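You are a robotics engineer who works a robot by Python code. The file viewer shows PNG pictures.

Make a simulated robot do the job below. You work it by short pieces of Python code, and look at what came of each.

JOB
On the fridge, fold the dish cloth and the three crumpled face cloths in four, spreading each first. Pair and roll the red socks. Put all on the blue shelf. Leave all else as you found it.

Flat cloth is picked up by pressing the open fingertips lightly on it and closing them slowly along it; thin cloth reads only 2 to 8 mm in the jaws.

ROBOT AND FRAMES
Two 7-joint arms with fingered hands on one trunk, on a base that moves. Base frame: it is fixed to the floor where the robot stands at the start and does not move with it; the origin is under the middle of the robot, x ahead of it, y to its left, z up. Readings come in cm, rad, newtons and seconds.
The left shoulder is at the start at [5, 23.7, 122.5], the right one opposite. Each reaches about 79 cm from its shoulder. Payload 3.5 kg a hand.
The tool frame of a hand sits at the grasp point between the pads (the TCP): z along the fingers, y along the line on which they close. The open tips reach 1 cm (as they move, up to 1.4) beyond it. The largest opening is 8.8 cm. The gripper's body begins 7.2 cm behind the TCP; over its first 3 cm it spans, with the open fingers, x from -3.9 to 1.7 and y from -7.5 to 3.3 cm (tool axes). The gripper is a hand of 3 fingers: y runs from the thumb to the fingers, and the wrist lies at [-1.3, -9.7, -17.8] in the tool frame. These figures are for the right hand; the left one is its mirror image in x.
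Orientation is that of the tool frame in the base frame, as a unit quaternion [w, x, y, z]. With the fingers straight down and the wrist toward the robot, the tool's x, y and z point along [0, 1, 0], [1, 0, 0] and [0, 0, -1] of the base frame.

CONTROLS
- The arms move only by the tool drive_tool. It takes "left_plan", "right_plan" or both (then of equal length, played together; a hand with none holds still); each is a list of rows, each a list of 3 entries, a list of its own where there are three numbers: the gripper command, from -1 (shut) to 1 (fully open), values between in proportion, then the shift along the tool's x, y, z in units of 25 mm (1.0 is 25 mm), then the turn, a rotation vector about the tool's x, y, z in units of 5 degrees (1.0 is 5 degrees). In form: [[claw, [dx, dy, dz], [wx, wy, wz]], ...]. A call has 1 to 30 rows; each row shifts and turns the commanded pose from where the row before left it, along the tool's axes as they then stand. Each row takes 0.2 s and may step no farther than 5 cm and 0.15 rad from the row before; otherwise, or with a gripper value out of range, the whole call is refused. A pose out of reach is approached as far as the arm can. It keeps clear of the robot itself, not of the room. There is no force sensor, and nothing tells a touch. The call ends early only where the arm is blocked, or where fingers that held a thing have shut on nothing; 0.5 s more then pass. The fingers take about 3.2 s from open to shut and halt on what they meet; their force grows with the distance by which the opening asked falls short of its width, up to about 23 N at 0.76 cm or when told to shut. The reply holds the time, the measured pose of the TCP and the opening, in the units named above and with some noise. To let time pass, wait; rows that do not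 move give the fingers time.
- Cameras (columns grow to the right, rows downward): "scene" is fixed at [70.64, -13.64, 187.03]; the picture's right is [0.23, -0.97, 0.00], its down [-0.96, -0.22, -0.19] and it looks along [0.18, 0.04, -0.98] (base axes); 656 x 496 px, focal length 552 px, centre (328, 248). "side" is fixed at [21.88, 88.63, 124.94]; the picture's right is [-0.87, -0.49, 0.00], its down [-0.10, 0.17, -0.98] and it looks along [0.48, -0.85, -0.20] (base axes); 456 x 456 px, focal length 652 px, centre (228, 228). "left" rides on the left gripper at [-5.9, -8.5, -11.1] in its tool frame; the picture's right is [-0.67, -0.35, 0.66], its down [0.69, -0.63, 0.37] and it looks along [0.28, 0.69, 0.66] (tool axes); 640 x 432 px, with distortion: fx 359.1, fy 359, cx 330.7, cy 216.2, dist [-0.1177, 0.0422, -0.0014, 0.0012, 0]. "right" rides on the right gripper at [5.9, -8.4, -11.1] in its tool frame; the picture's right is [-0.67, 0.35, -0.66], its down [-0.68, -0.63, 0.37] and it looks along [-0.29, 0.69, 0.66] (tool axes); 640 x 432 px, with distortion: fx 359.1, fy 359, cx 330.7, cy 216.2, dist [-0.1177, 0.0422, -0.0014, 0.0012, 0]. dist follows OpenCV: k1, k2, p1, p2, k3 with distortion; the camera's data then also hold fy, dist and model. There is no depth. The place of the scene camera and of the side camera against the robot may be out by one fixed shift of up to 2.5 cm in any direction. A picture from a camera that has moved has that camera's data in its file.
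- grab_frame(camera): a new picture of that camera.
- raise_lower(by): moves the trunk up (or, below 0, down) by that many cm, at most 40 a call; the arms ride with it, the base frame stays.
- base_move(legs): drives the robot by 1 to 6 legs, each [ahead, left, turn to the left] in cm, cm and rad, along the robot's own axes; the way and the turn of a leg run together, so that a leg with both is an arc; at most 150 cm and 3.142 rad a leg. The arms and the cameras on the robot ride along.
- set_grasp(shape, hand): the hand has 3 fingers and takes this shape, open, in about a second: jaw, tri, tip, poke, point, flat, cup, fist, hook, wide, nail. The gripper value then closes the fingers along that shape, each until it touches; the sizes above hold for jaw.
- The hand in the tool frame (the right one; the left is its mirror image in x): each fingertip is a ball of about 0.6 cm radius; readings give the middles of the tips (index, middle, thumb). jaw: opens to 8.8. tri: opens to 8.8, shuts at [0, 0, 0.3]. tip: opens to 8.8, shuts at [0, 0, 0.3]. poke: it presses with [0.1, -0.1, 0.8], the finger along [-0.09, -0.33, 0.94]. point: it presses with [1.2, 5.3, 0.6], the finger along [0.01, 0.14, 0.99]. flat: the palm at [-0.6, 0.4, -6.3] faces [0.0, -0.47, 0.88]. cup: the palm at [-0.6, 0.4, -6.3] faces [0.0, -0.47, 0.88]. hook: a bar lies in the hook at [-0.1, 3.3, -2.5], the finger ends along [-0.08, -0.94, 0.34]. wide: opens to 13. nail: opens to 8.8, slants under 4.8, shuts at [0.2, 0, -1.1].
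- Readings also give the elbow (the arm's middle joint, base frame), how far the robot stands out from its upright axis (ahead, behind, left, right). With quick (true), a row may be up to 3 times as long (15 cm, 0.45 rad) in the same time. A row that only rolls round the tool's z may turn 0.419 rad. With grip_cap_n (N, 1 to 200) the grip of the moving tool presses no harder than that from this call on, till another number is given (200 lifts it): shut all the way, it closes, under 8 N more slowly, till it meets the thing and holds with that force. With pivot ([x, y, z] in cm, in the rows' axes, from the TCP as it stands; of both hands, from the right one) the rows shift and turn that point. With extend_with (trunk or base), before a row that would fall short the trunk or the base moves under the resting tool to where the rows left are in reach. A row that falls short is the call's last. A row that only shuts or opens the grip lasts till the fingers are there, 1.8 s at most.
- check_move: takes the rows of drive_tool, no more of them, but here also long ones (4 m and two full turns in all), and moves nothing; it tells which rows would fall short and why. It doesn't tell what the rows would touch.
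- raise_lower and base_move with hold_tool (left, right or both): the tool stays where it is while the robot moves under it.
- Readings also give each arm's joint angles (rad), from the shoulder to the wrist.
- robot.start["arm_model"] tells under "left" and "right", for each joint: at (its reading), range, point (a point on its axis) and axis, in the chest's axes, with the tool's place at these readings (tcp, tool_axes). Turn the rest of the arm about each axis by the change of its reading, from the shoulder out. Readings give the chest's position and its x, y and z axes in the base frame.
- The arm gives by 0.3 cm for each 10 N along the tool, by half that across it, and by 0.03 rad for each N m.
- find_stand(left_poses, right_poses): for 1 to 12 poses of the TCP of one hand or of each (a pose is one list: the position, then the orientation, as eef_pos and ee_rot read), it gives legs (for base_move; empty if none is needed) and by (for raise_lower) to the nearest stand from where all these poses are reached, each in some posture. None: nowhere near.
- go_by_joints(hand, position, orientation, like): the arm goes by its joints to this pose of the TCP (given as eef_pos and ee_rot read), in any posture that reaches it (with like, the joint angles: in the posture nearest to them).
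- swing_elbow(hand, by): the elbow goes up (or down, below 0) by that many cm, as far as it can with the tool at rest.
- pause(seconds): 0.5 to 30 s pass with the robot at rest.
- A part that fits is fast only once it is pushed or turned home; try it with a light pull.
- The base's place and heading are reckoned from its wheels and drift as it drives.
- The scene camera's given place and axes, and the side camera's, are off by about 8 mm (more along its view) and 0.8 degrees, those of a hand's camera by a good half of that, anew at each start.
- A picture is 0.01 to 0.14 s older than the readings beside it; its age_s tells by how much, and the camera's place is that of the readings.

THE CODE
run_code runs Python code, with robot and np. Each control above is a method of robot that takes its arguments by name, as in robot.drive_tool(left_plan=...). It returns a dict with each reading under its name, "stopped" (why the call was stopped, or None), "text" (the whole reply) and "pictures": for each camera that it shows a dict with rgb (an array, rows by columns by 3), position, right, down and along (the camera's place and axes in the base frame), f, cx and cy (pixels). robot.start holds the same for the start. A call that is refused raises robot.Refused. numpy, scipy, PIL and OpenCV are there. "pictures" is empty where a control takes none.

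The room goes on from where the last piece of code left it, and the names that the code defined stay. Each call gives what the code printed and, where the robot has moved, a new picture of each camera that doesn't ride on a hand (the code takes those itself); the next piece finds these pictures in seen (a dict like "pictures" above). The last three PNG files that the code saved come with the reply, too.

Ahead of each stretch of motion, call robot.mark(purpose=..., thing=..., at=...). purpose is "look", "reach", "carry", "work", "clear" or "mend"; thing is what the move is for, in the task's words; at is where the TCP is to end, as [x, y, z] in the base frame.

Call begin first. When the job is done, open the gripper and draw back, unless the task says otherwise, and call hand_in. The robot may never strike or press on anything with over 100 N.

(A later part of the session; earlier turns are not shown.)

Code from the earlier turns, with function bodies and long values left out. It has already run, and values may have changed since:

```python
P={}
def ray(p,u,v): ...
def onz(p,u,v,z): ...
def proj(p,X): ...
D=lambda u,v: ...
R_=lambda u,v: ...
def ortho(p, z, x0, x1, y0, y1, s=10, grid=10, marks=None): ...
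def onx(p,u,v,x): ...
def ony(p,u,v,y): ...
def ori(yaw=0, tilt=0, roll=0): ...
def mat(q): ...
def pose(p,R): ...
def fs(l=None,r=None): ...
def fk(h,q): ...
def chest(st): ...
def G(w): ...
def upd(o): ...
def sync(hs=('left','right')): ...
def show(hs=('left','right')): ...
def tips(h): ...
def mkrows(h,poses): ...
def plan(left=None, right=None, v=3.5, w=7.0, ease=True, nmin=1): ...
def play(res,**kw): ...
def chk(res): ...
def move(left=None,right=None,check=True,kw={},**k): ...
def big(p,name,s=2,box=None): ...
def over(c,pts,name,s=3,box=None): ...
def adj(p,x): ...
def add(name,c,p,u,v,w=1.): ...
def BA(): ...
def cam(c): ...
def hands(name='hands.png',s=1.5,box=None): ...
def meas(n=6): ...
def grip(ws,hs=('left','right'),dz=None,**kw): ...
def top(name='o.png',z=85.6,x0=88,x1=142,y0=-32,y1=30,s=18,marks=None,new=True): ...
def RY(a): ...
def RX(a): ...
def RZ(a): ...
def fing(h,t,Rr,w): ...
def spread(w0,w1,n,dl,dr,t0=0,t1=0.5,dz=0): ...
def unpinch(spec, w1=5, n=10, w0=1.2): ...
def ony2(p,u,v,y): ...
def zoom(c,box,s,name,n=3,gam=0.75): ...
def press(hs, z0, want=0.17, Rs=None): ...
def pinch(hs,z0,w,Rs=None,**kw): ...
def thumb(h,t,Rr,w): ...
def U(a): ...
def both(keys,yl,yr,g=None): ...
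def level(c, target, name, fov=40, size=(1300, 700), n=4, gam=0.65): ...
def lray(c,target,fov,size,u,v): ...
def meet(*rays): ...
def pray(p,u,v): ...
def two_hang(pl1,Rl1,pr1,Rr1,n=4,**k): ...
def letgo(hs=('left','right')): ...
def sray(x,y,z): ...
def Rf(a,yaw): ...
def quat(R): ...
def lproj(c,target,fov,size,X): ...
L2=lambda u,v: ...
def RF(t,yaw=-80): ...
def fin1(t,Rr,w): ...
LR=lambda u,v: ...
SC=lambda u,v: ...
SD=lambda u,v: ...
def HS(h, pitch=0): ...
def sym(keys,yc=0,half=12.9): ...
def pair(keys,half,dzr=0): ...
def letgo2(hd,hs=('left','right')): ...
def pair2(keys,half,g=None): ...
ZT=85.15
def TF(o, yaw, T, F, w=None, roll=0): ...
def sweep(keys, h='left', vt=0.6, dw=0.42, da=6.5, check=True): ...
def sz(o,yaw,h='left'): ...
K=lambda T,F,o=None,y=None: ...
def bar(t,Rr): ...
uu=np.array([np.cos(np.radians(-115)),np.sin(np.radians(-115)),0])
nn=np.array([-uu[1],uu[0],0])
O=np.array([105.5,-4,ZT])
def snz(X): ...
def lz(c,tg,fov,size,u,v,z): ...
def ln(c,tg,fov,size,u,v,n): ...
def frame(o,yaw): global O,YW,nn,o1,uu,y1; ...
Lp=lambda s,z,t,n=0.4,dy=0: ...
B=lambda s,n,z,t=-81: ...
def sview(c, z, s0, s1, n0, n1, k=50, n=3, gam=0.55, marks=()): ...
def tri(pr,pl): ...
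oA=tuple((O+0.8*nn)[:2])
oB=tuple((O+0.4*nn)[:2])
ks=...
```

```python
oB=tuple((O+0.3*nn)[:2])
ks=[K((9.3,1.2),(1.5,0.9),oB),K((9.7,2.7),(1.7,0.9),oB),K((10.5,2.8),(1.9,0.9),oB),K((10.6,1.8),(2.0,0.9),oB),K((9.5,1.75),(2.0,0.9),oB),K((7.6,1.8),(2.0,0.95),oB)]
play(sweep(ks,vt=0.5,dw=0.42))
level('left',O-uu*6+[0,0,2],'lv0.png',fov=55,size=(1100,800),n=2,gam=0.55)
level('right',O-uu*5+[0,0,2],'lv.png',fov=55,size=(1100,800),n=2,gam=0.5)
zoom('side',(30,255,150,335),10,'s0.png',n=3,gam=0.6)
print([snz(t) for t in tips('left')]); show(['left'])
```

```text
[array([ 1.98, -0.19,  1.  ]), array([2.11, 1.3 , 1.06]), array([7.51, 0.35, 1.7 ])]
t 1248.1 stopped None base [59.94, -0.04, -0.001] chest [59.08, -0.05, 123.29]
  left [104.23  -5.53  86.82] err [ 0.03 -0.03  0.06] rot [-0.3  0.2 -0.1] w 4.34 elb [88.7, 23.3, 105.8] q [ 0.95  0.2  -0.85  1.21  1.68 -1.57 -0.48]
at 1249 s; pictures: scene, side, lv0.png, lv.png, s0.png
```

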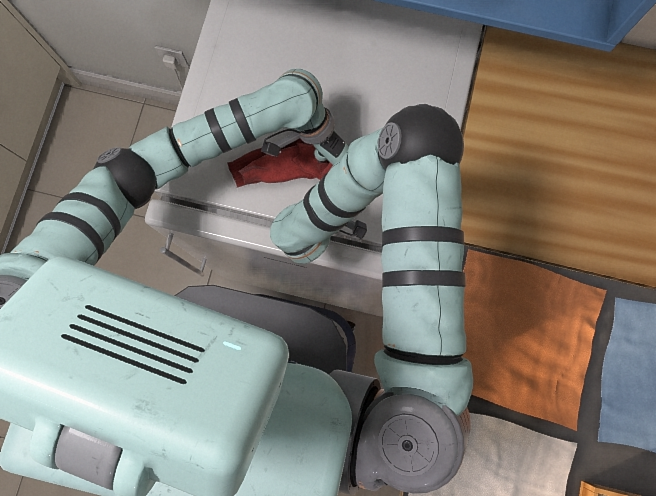

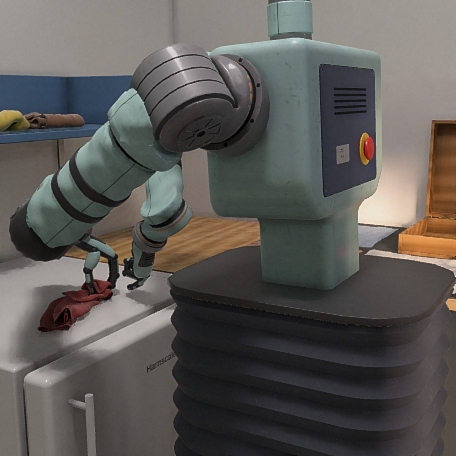

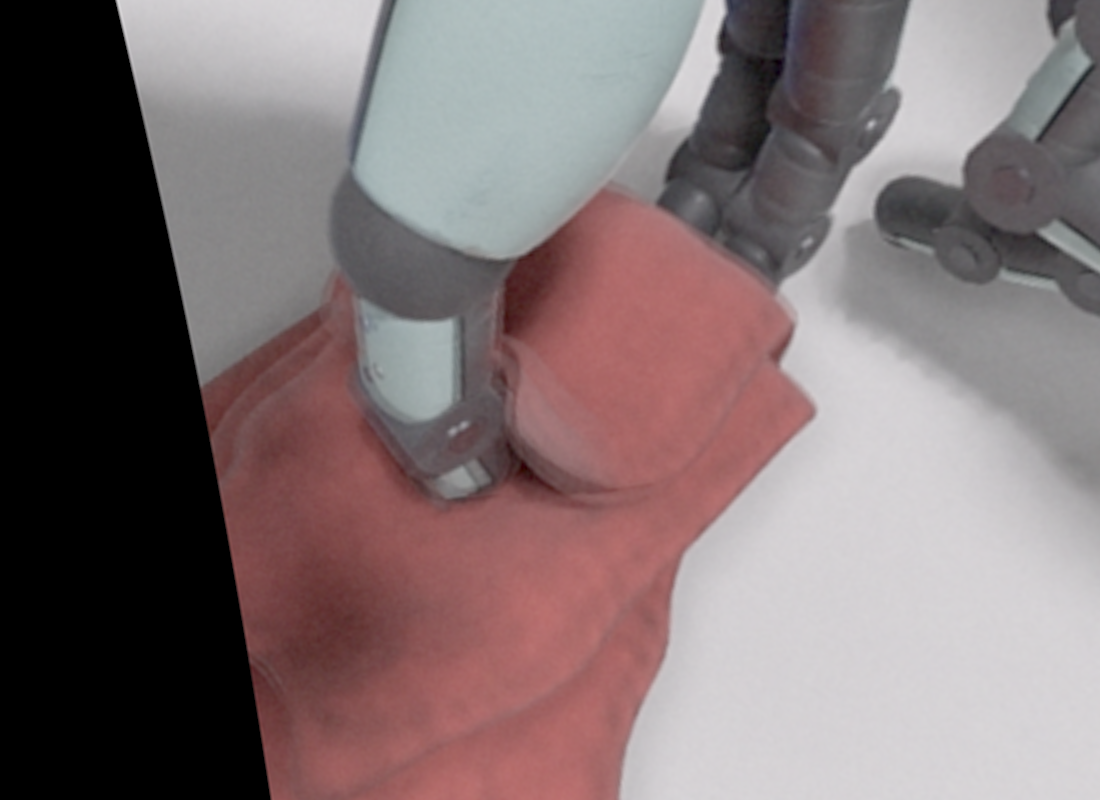

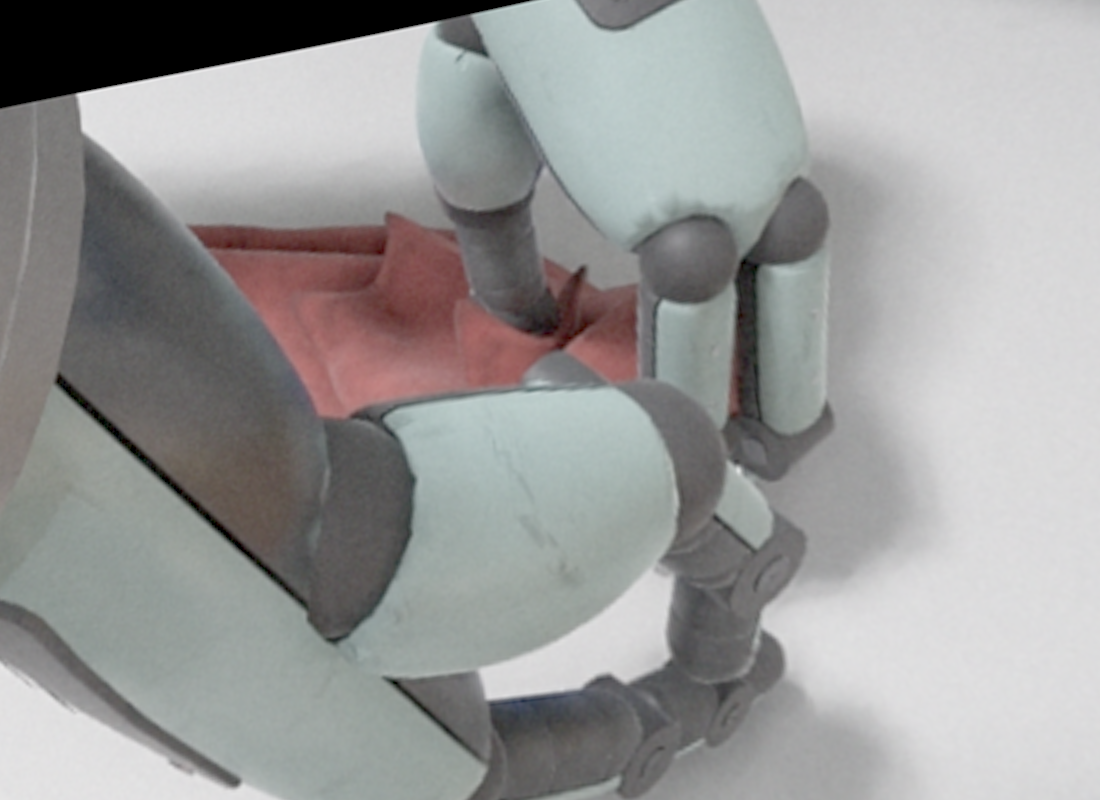

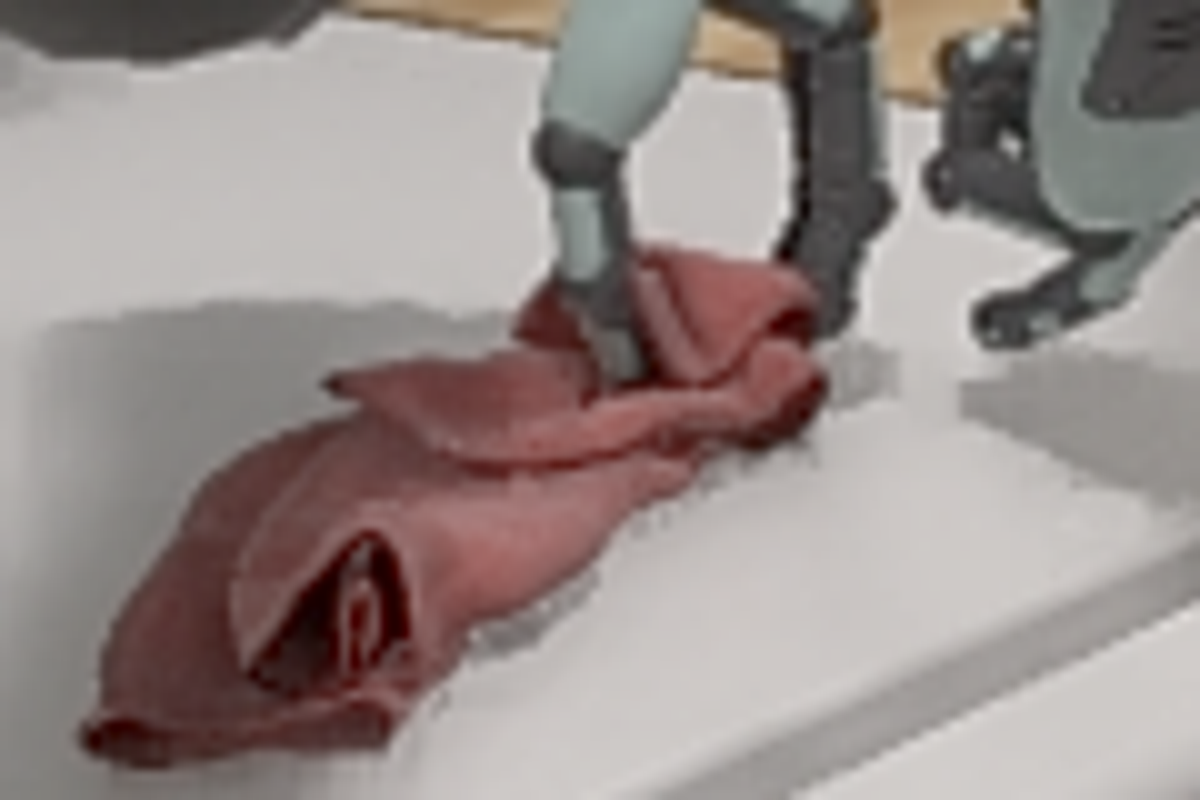

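```python
oB=tuple((O+0.1*nn)[:2])
ks=[K((7.6,1.8),(2.0,0.95),tuple((O+0.3*nn)[:2])),K((8.4,3.3),(1.8,2.6),oB),K((10.6,4.2),(2.4,4.0),oB),K((12.6,3.9),(3.5,3.3),oB),K((12.9,3.2),(3.6,1.3),oB)]
play(sweep(ks,vt=0.7,dw=0.5))
level('left',O-uu*8+[0,0,2],'lv0.png',fov=60,size=(1100,800),n=2,gam=0.55)
level('right',O-uu*8+[0,0,2],'lv.png',fov=50,size=(1100,800),n=2,gam=0.5)
zoom('side',(30,255,150,335),10,'s0.png',n=3,gam=0.6)
print([snz(t) for t in tips('left')]); show(['left'])
```

```text
[array([ 3.65, -0.36,  1.31]), array([3.64, 1.07, 1.41]), array([12.77,  0.11,  3.19])]
t 1252.0 stopped None base [59.94, -0.04, -0.001] chest [59.07, -0.04, 123.29]
  left [104.98  -2.18  87.68] err [ 0.02 -0.04  0.05] rot [ 0.1  0.3 -0. ] w 8.08 elb [89.3, 25.5, 106.7] q [ 0.96  0.28 -0.87  1.27  1.72 -1.64 -0.43]
at 1252 s; pictures: scene, side, lv0.png, lv.png, s0.png
```

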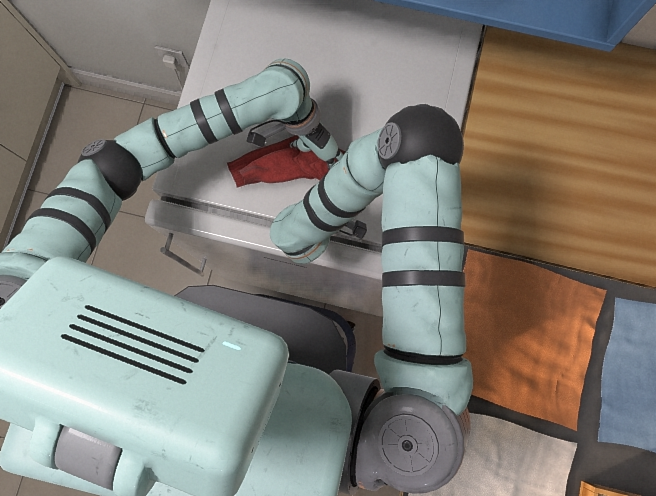

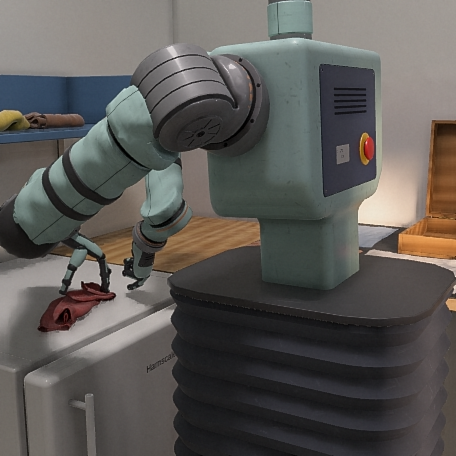

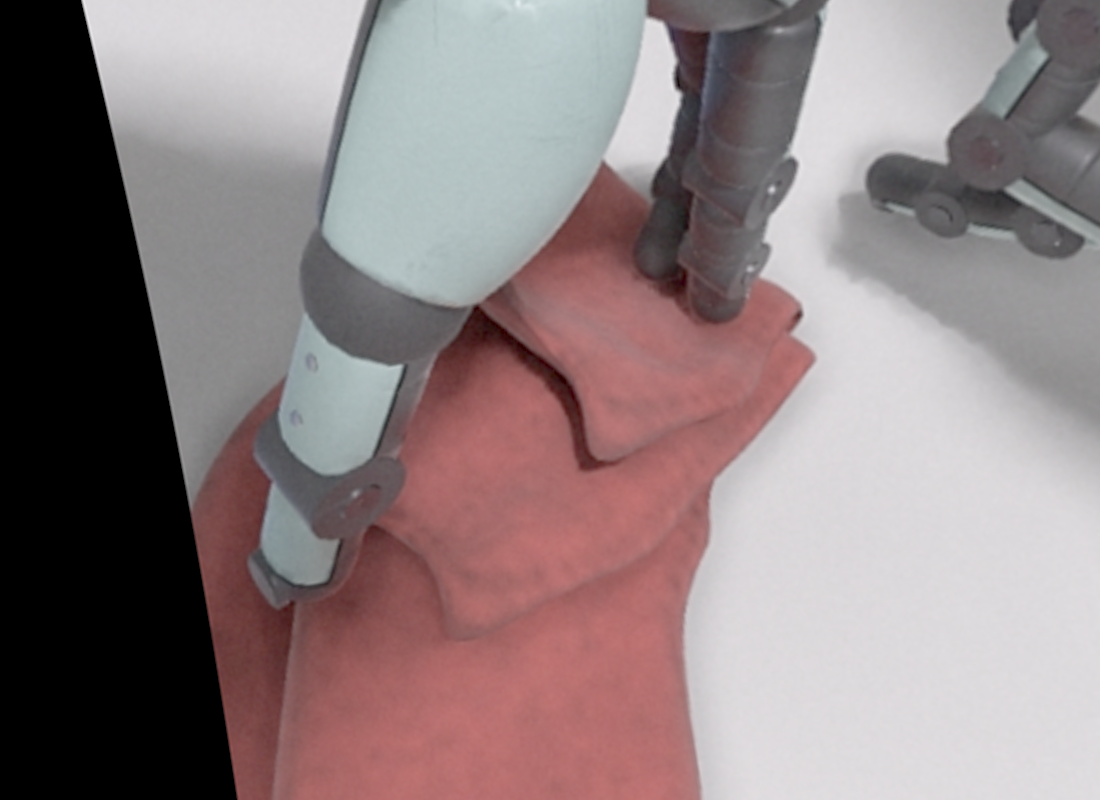

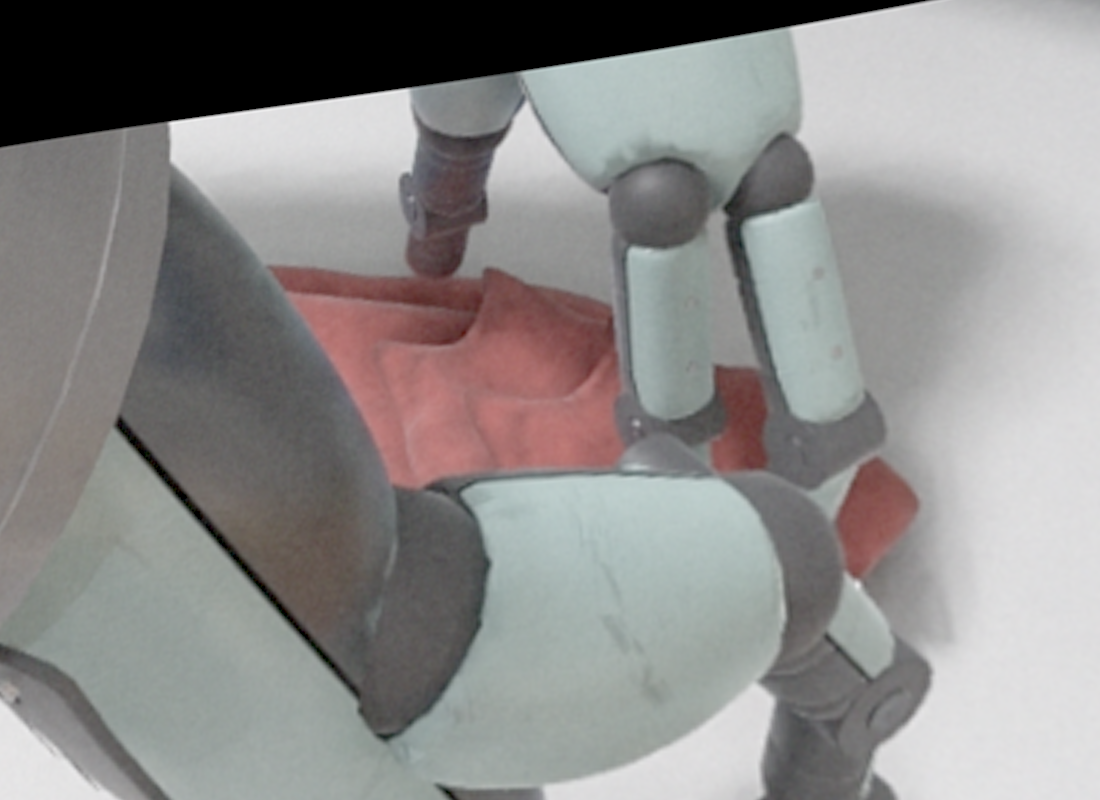

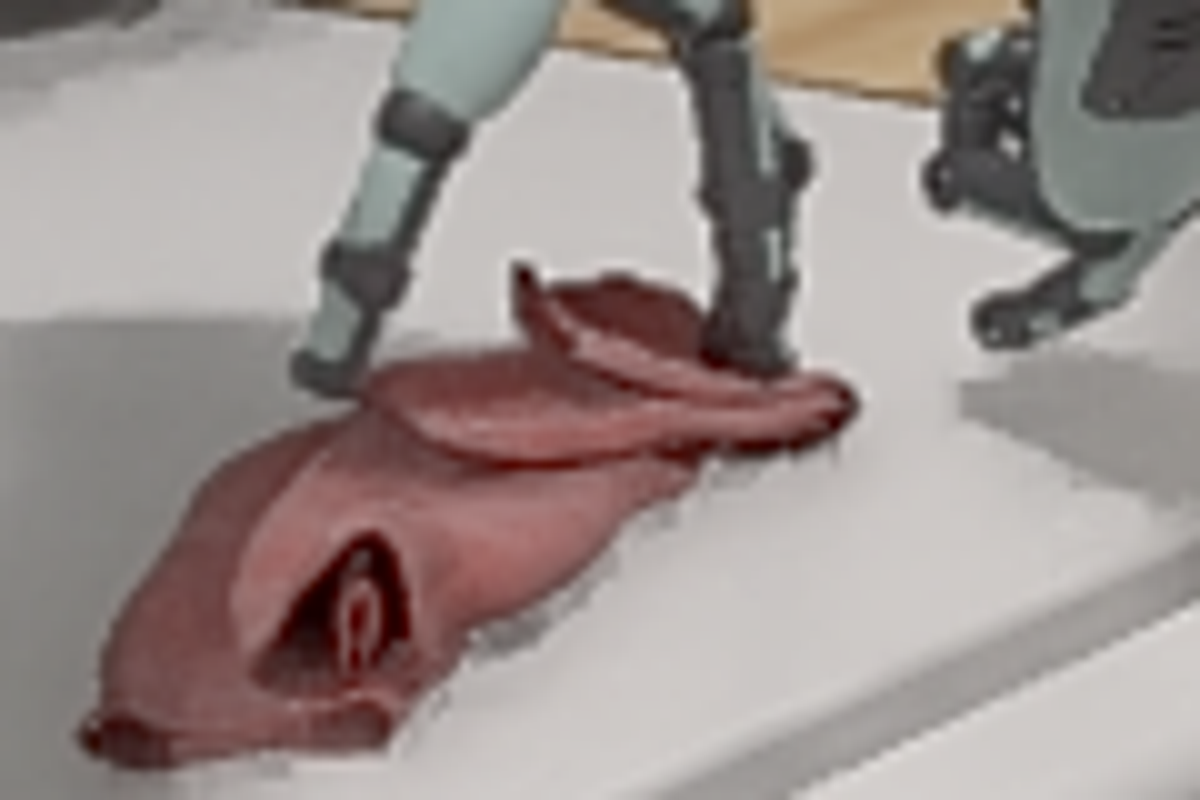

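```python
import inspect
show(['left','right'])
print(O,uu,nn)
```

```text
t 1252.0 stopped None base [59.94, -0.04, -0.001] chest [59.07, -0.04, 123.29]
  left [104.98  -2.18  87.68] err [ 0.02 -0.04  0.05] rot [ 0.1  0.3 -0. ] w 8.08 elb [89.3, 25.5, 106.7] q [ 0.96  0.28 -0.87  1.27  1.72 -1.64 -0.43]
  right [102.09 -10.06  91.56] err [-0.16  0.14 -0.  ] rot [ 0.   0.1 -0. ] w 8.06 elb [94.2, -17.4, 128.7] q [ 1.85  0.23 -2.28  2.02 -2.81  1.52  2.38]
[102.6  -10.    85.15] [-0.28 -0.96  0.  ] [ 0.96 -0.28  0.  ]
at 1252 s; pictures: none, as the robot has not moved
```

```python
zoom('side',(30,235,190,345),7,'a.png',n=5,gam=0.6)
hands('b.png',1.3)
top('c.png',ZT+0.5,90,120,-20,25,22)
print(snz(P['left']['position']),snz(P['right']['position']), [snz(t) for t in tips('left')])
```

```text
[14.37 -5.92 15.21] [ -6.25 -10.28  16.89] [array([ 3.65, -0.36,  1.31]), array([3.64, 1.07, 1.41]), array([12.77,  0.11,  3.19])]
at 1252 s; pictures: a.png, b.png, c.png
```

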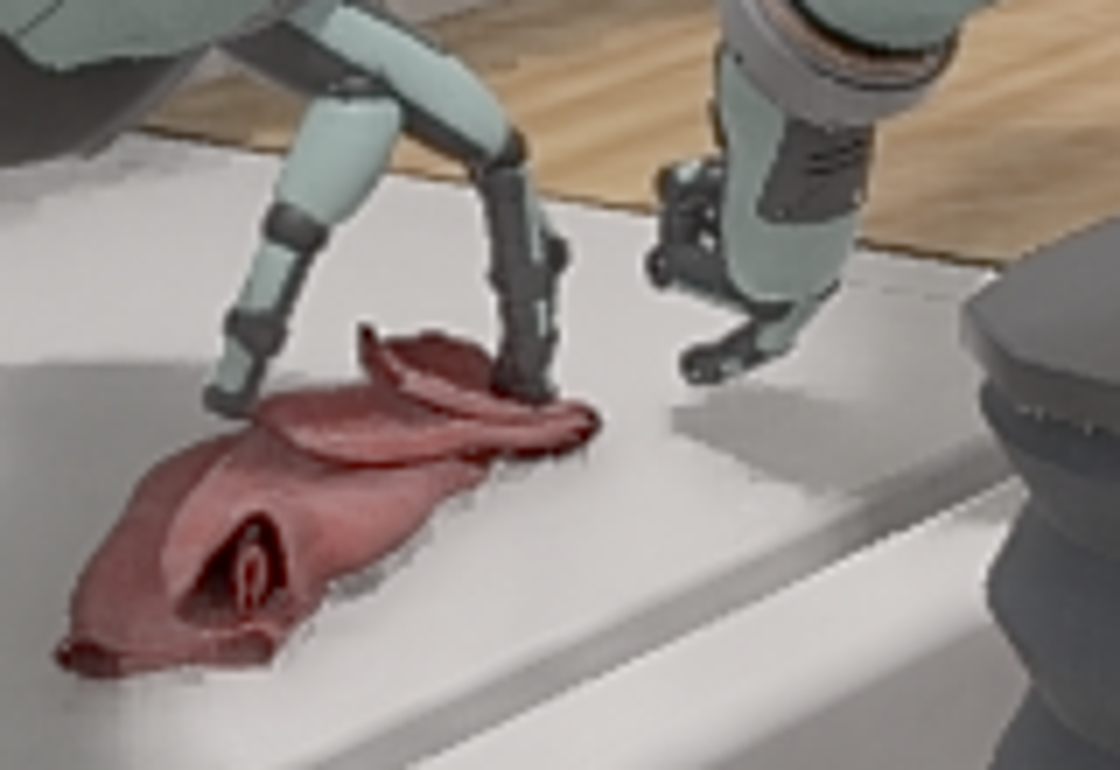

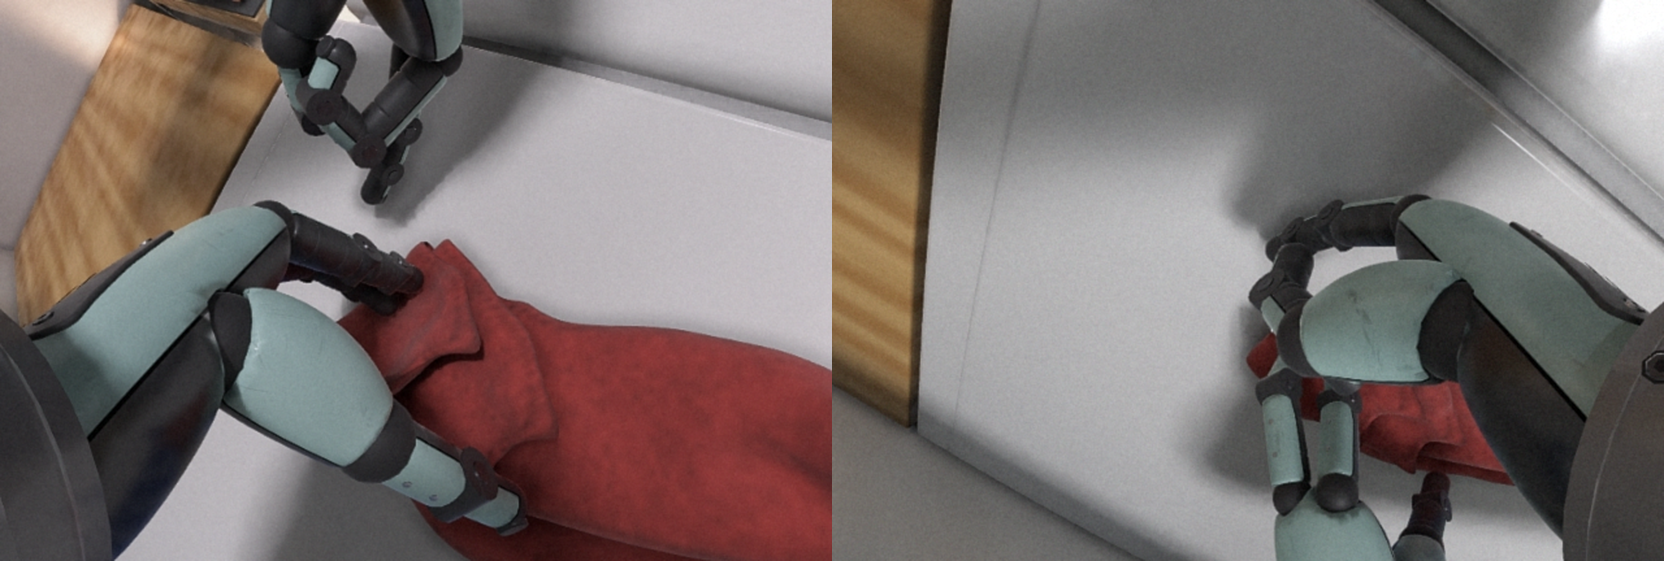

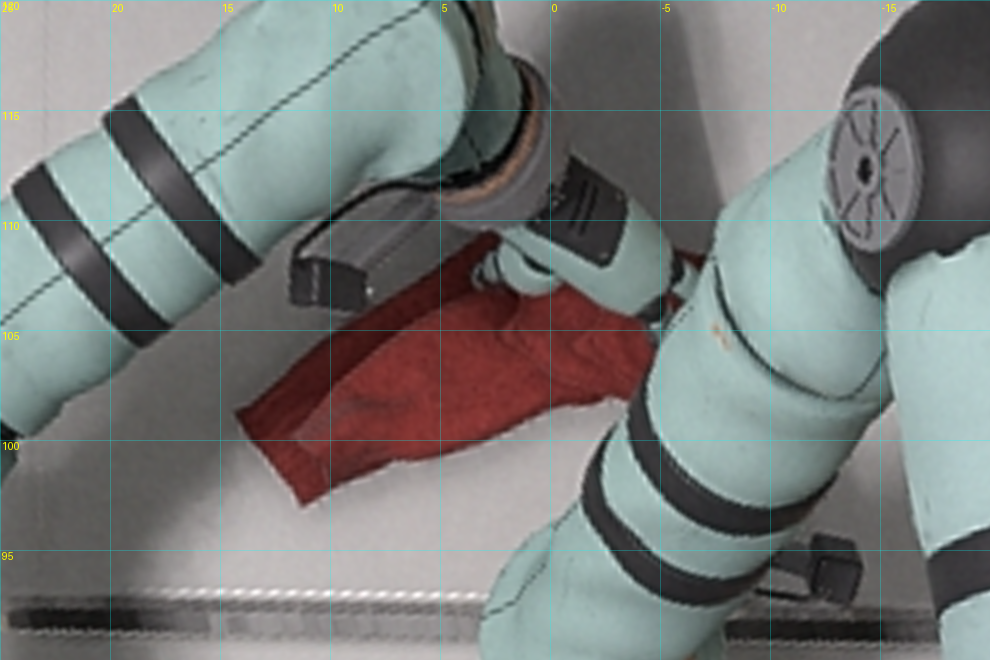

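```python
oB=tuple((O+0.1*nn)[:2])
robot.mark(purpose='work',thing='red socks',at=list(O-uu*6.5+[0,0,1.6]))
r=sweep([K((12.9,3.2),(3.6,1.3),oB),K((12.8,2.3),(3.6,1.3),oB),K((11.9,2.0),(3.6,1.3),oB),K((9.3,1.9),(3.6,1.3),oB)],vt=0.5)
play(r)
show(['left']); print([snz(t) for t in tips('left')])
zoom('side',(30,235,190,345),7,'a.png',n=5,gam=0.6)
zoom('left',(220,130,560,400),3.5,'b.png',gam=0.55)
zoom('right',(280,230,560,432),4,'c.png',gam=0.5)
```

```text
t 1254.6 stopped None base [59.94, -0.04, -0.001] chest [59.07, -0.05, 123.29]
  left [104.49  -3.88  87.09] err [ 0.02 -0.03  0.11] rot [-0.  -0.1 -0.1] w 4.64 elb [88.4, 25.1, 105.5] q [ 0.92  0.25 -0.83  1.25  1.72 -1.57 -0.52]
[array([ 3.32, -0.36,  1.34]), array([3.65, 0.97, 1.39]), array([9.37, 0.14, 1.82])]
at 1255 s; pictures: scene, side, a.png, b.png, c.png
```

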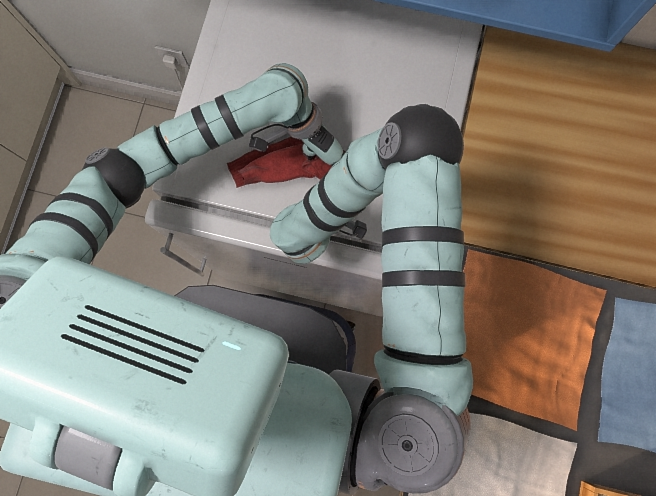

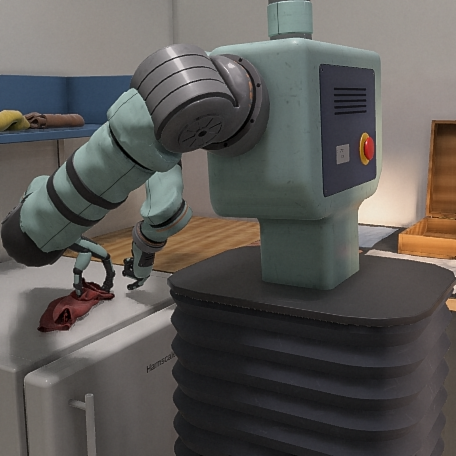

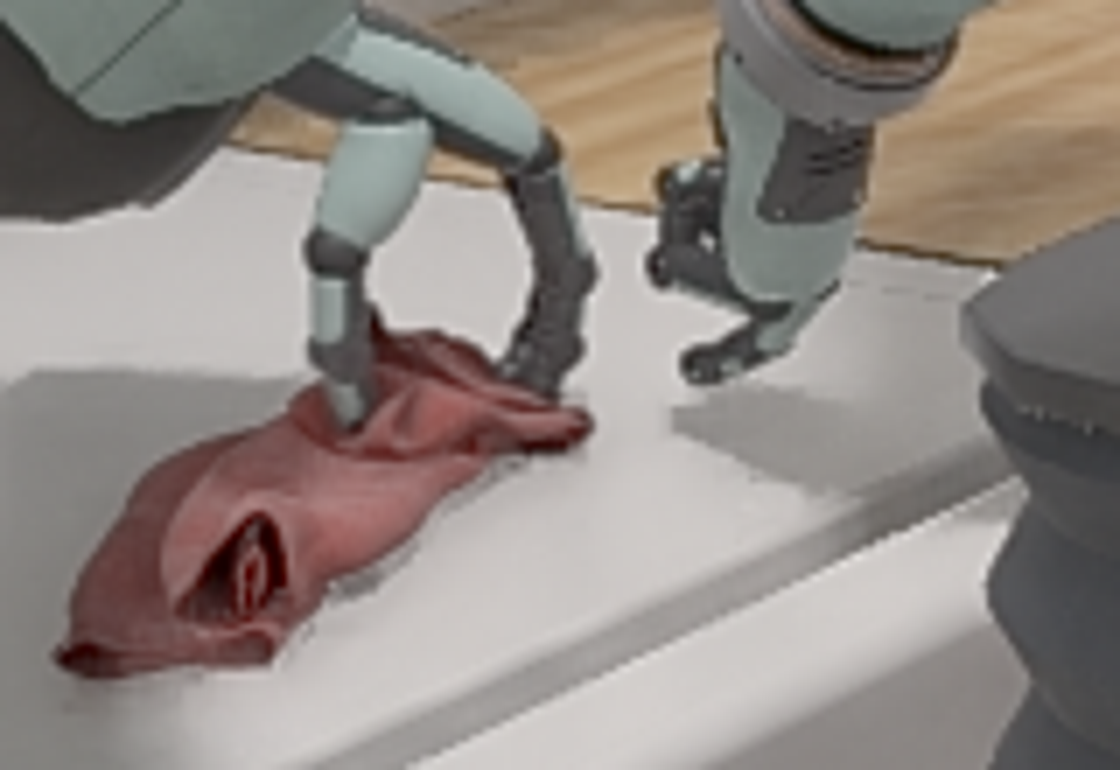

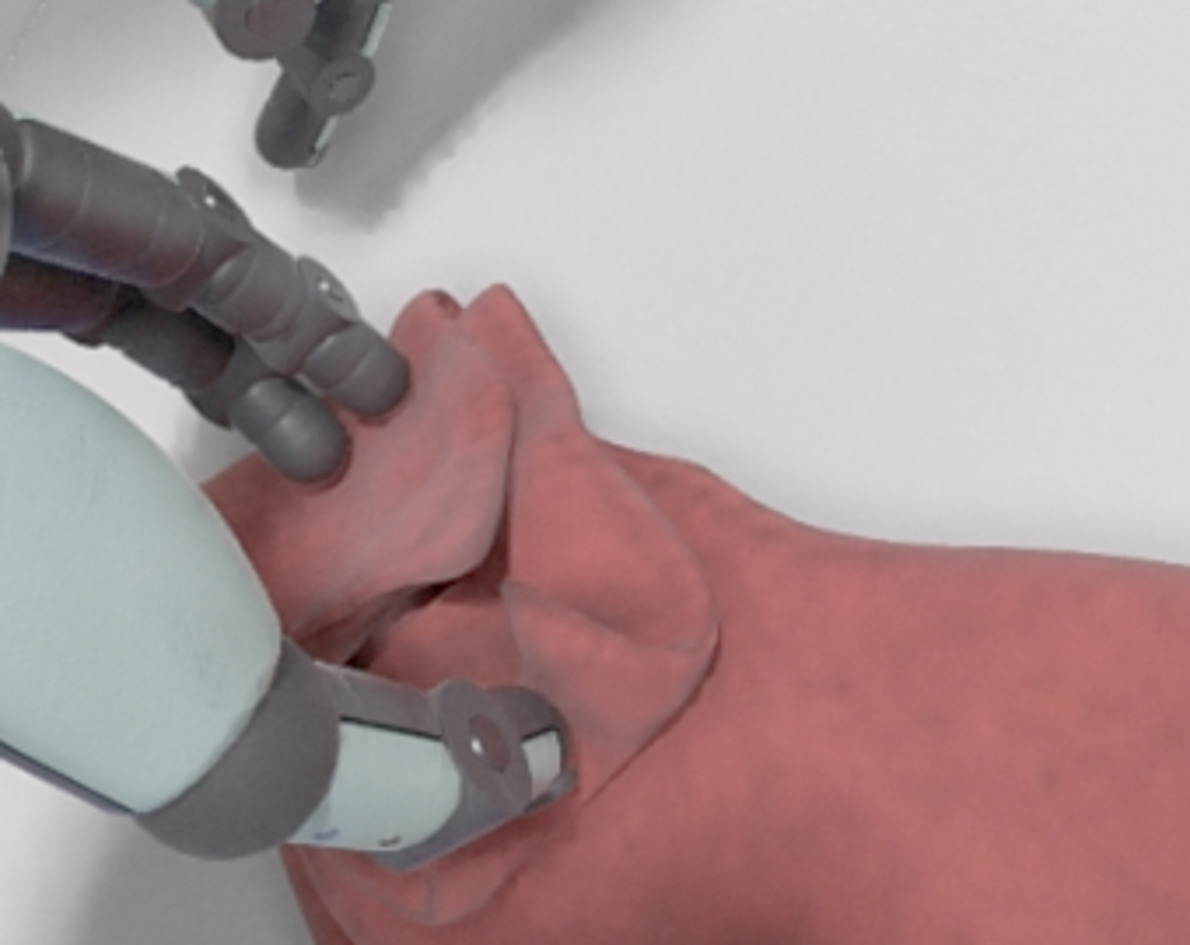

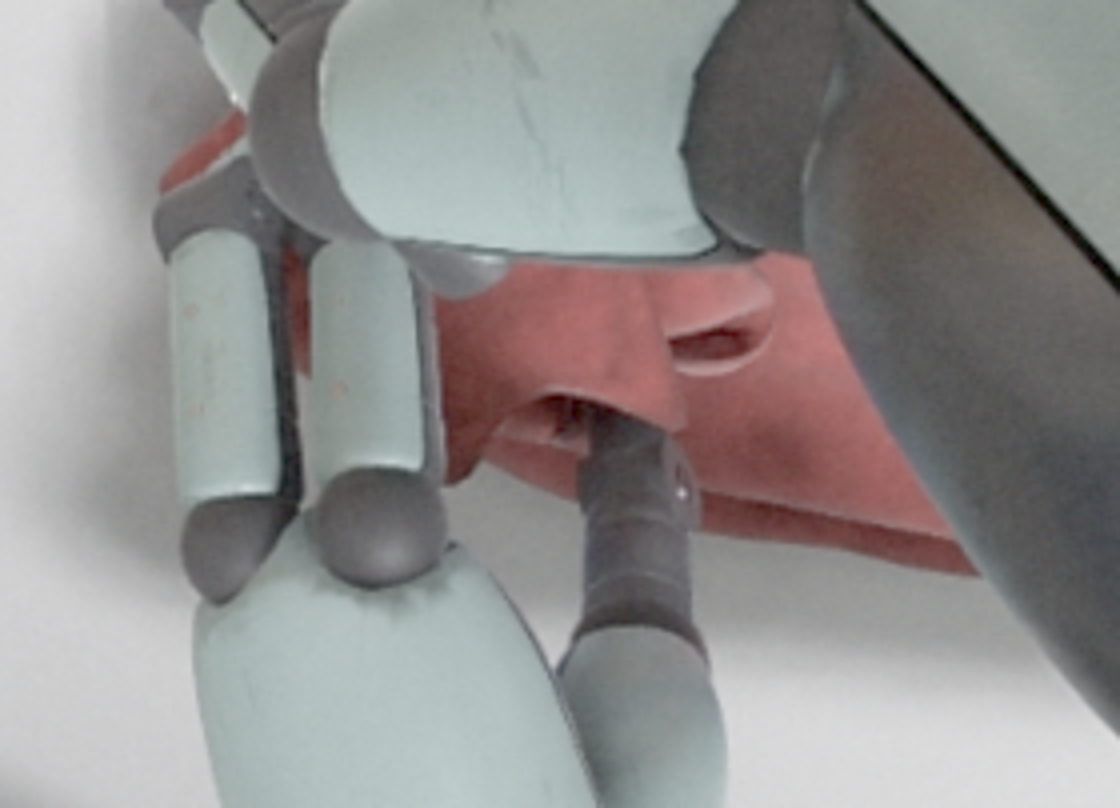

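```python
r=sweep([K((9.3,1.9),(3.6,1.3),oB),K((8.0,1.7),(3.6,1.3),oB),K((6.6,1.55),(3.6,1.3),oB)],vt=0.5)
play(r)
show(['left']); print([snz(t) for t in tips('left')])
def look3(sb=(30,235,190,345),lb=(220,130,560,400),rb=(280,230,560,432)):
    zoom('side',sb,7,'a.png',n=5,gam=0.6)
    zoom('left',lb,3.5,'b.png',gam=0.55)
    zoom('right',rb,4,'c.png',gam=0.5)
look3()
```

```text
t 1257.1 stopped None base [59.94, -0.04, -0.001] chest [59.07, -0.04, 123.29]
  left [104.09  -5.09  86.86] err [-0.01  0.04  0.05] rot [ 0.3 -0.1  0. ] w 1.9 elb [88.1, 24.5, 105.1] q [ 0.91  0.23 -0.82  1.23  1.73 -1.54 -0.55]
[array([ 4.05, -0.48,  1.41]), array([3.55, 0.98, 1.35]), array([6.43, 0.1 , 1.61])]
at 1257 s; pictures: scene, side, a.png, b.png, c.png
```

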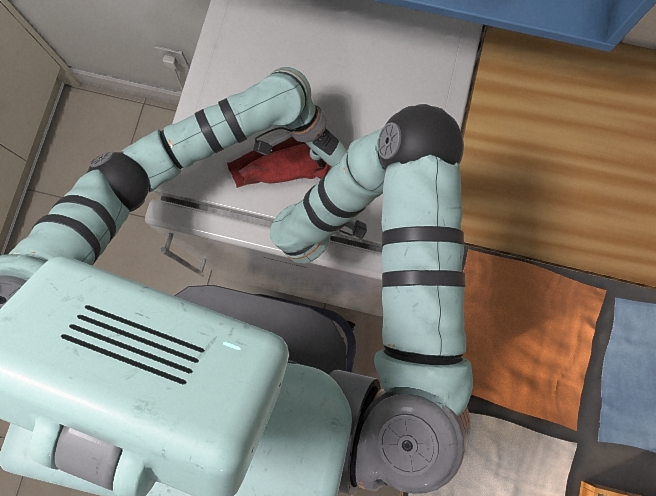

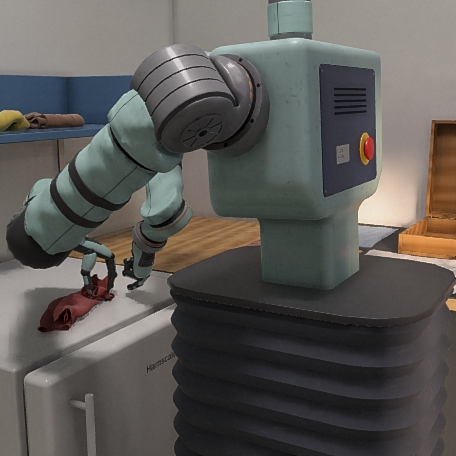

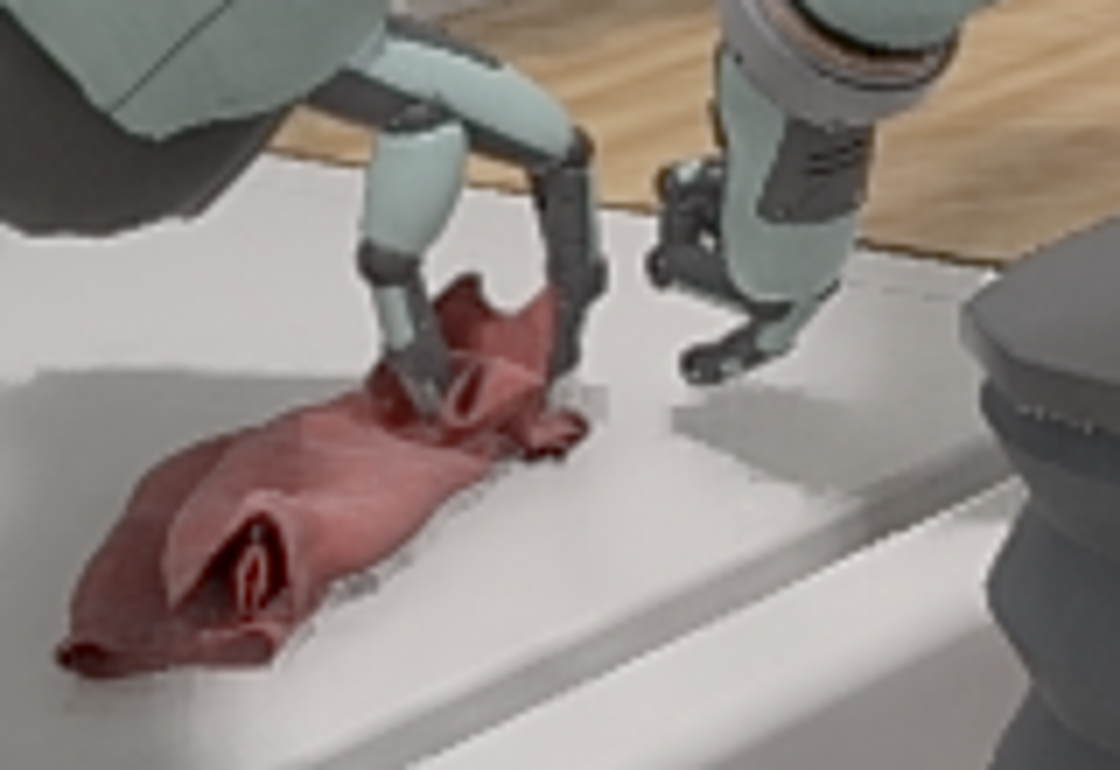

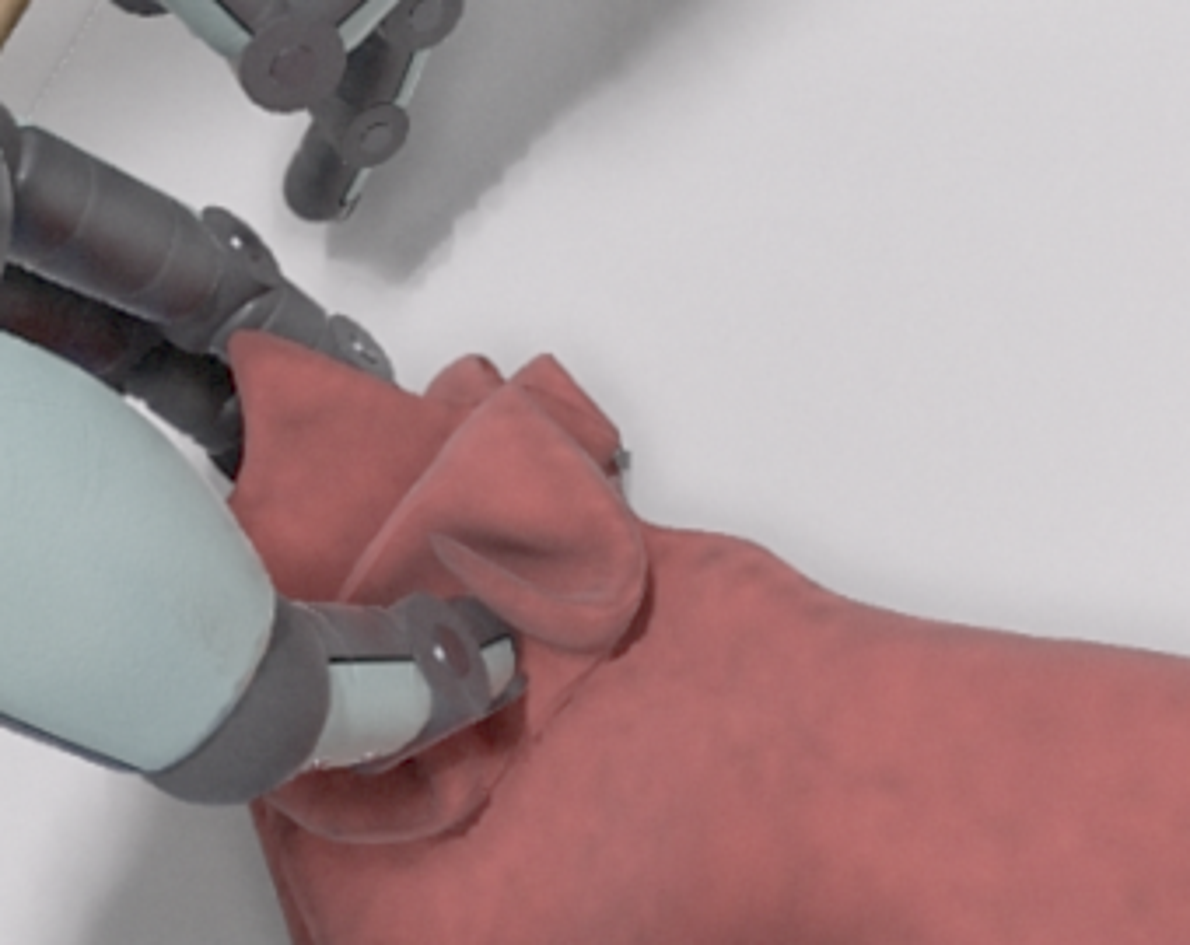

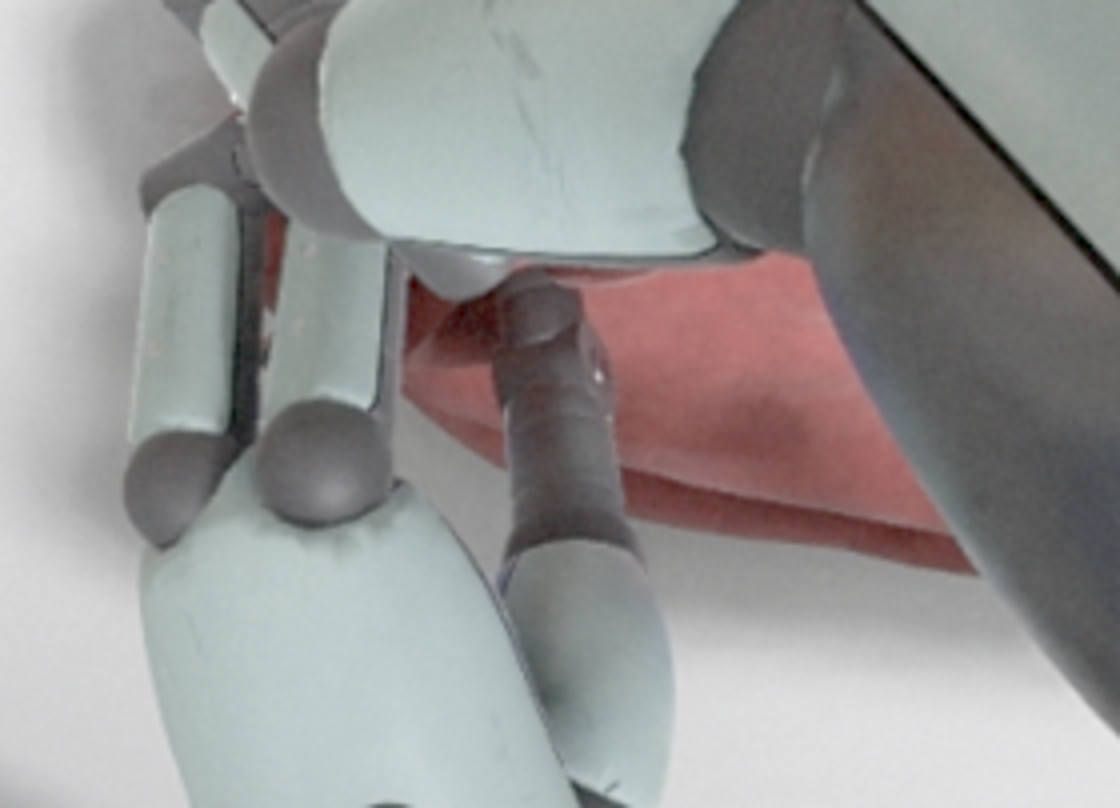

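```python
ks=[K((6.6,1.55),(3.6,1.3),oB),K((6.5,1.55),(3.95,1.6),oB),K((6.5,1.55),(4.3,2.65),oB),K((6.55,1.6),(4.7,3.2),oB)]
for k in ks:
    p,R,g=TF(k[:2],k[2],k[3:5],k[5:7]); print(p,(g+1)*4.4, (p+R@np.array([-5.9,-8.5,-11.1]))[2]-ZT,(p+R@np.array([1.3,-9.7,-17.8]))-[0,0,ZT])
r=sweep(ks,vt=0.5,da=5)
play(r)
show(['left']); print([snz(t) for t in tips('left')])
look3()
```

```text
[104.1   -5.13  86.81] 1.7703986446980737 12.98232934502036 [107.89   3.37  19.71]
[104.14  -4.99  86.96] 1.3104901489713696 12.13533947606416 [108.48   5.42  18.71]
[104.22  -4.72  87.45] 1.2196747752497692 7.547547784575258 [110.26  11.64  12.71]
[104.29  -4.46  87.72] 1.205914961727001 4.445682596409966 [110.9   13.86   8.35]
t 1260.0 stopped None base [59.94, -0.04, -0.001] chest [59.08, -0.02, 123.29]
  left [104.25  -4.52  87.74] err [-0.04 -0.06  0.02] rot [-0.   0.1  0. ] w 1.1 elb [84.7, 23.7, 101.4] q [ 0.74  0.13 -0.41  0.83  2.38 -1.7  -1.21]
[array([ 4.62, -0.41,  3.15]), array([4.61, 1.05, 3.19]), array([6.47, 0.05, 1.4 ])]
at 1260 s; pictures: scene, side, a.png, b.png, c.png
```

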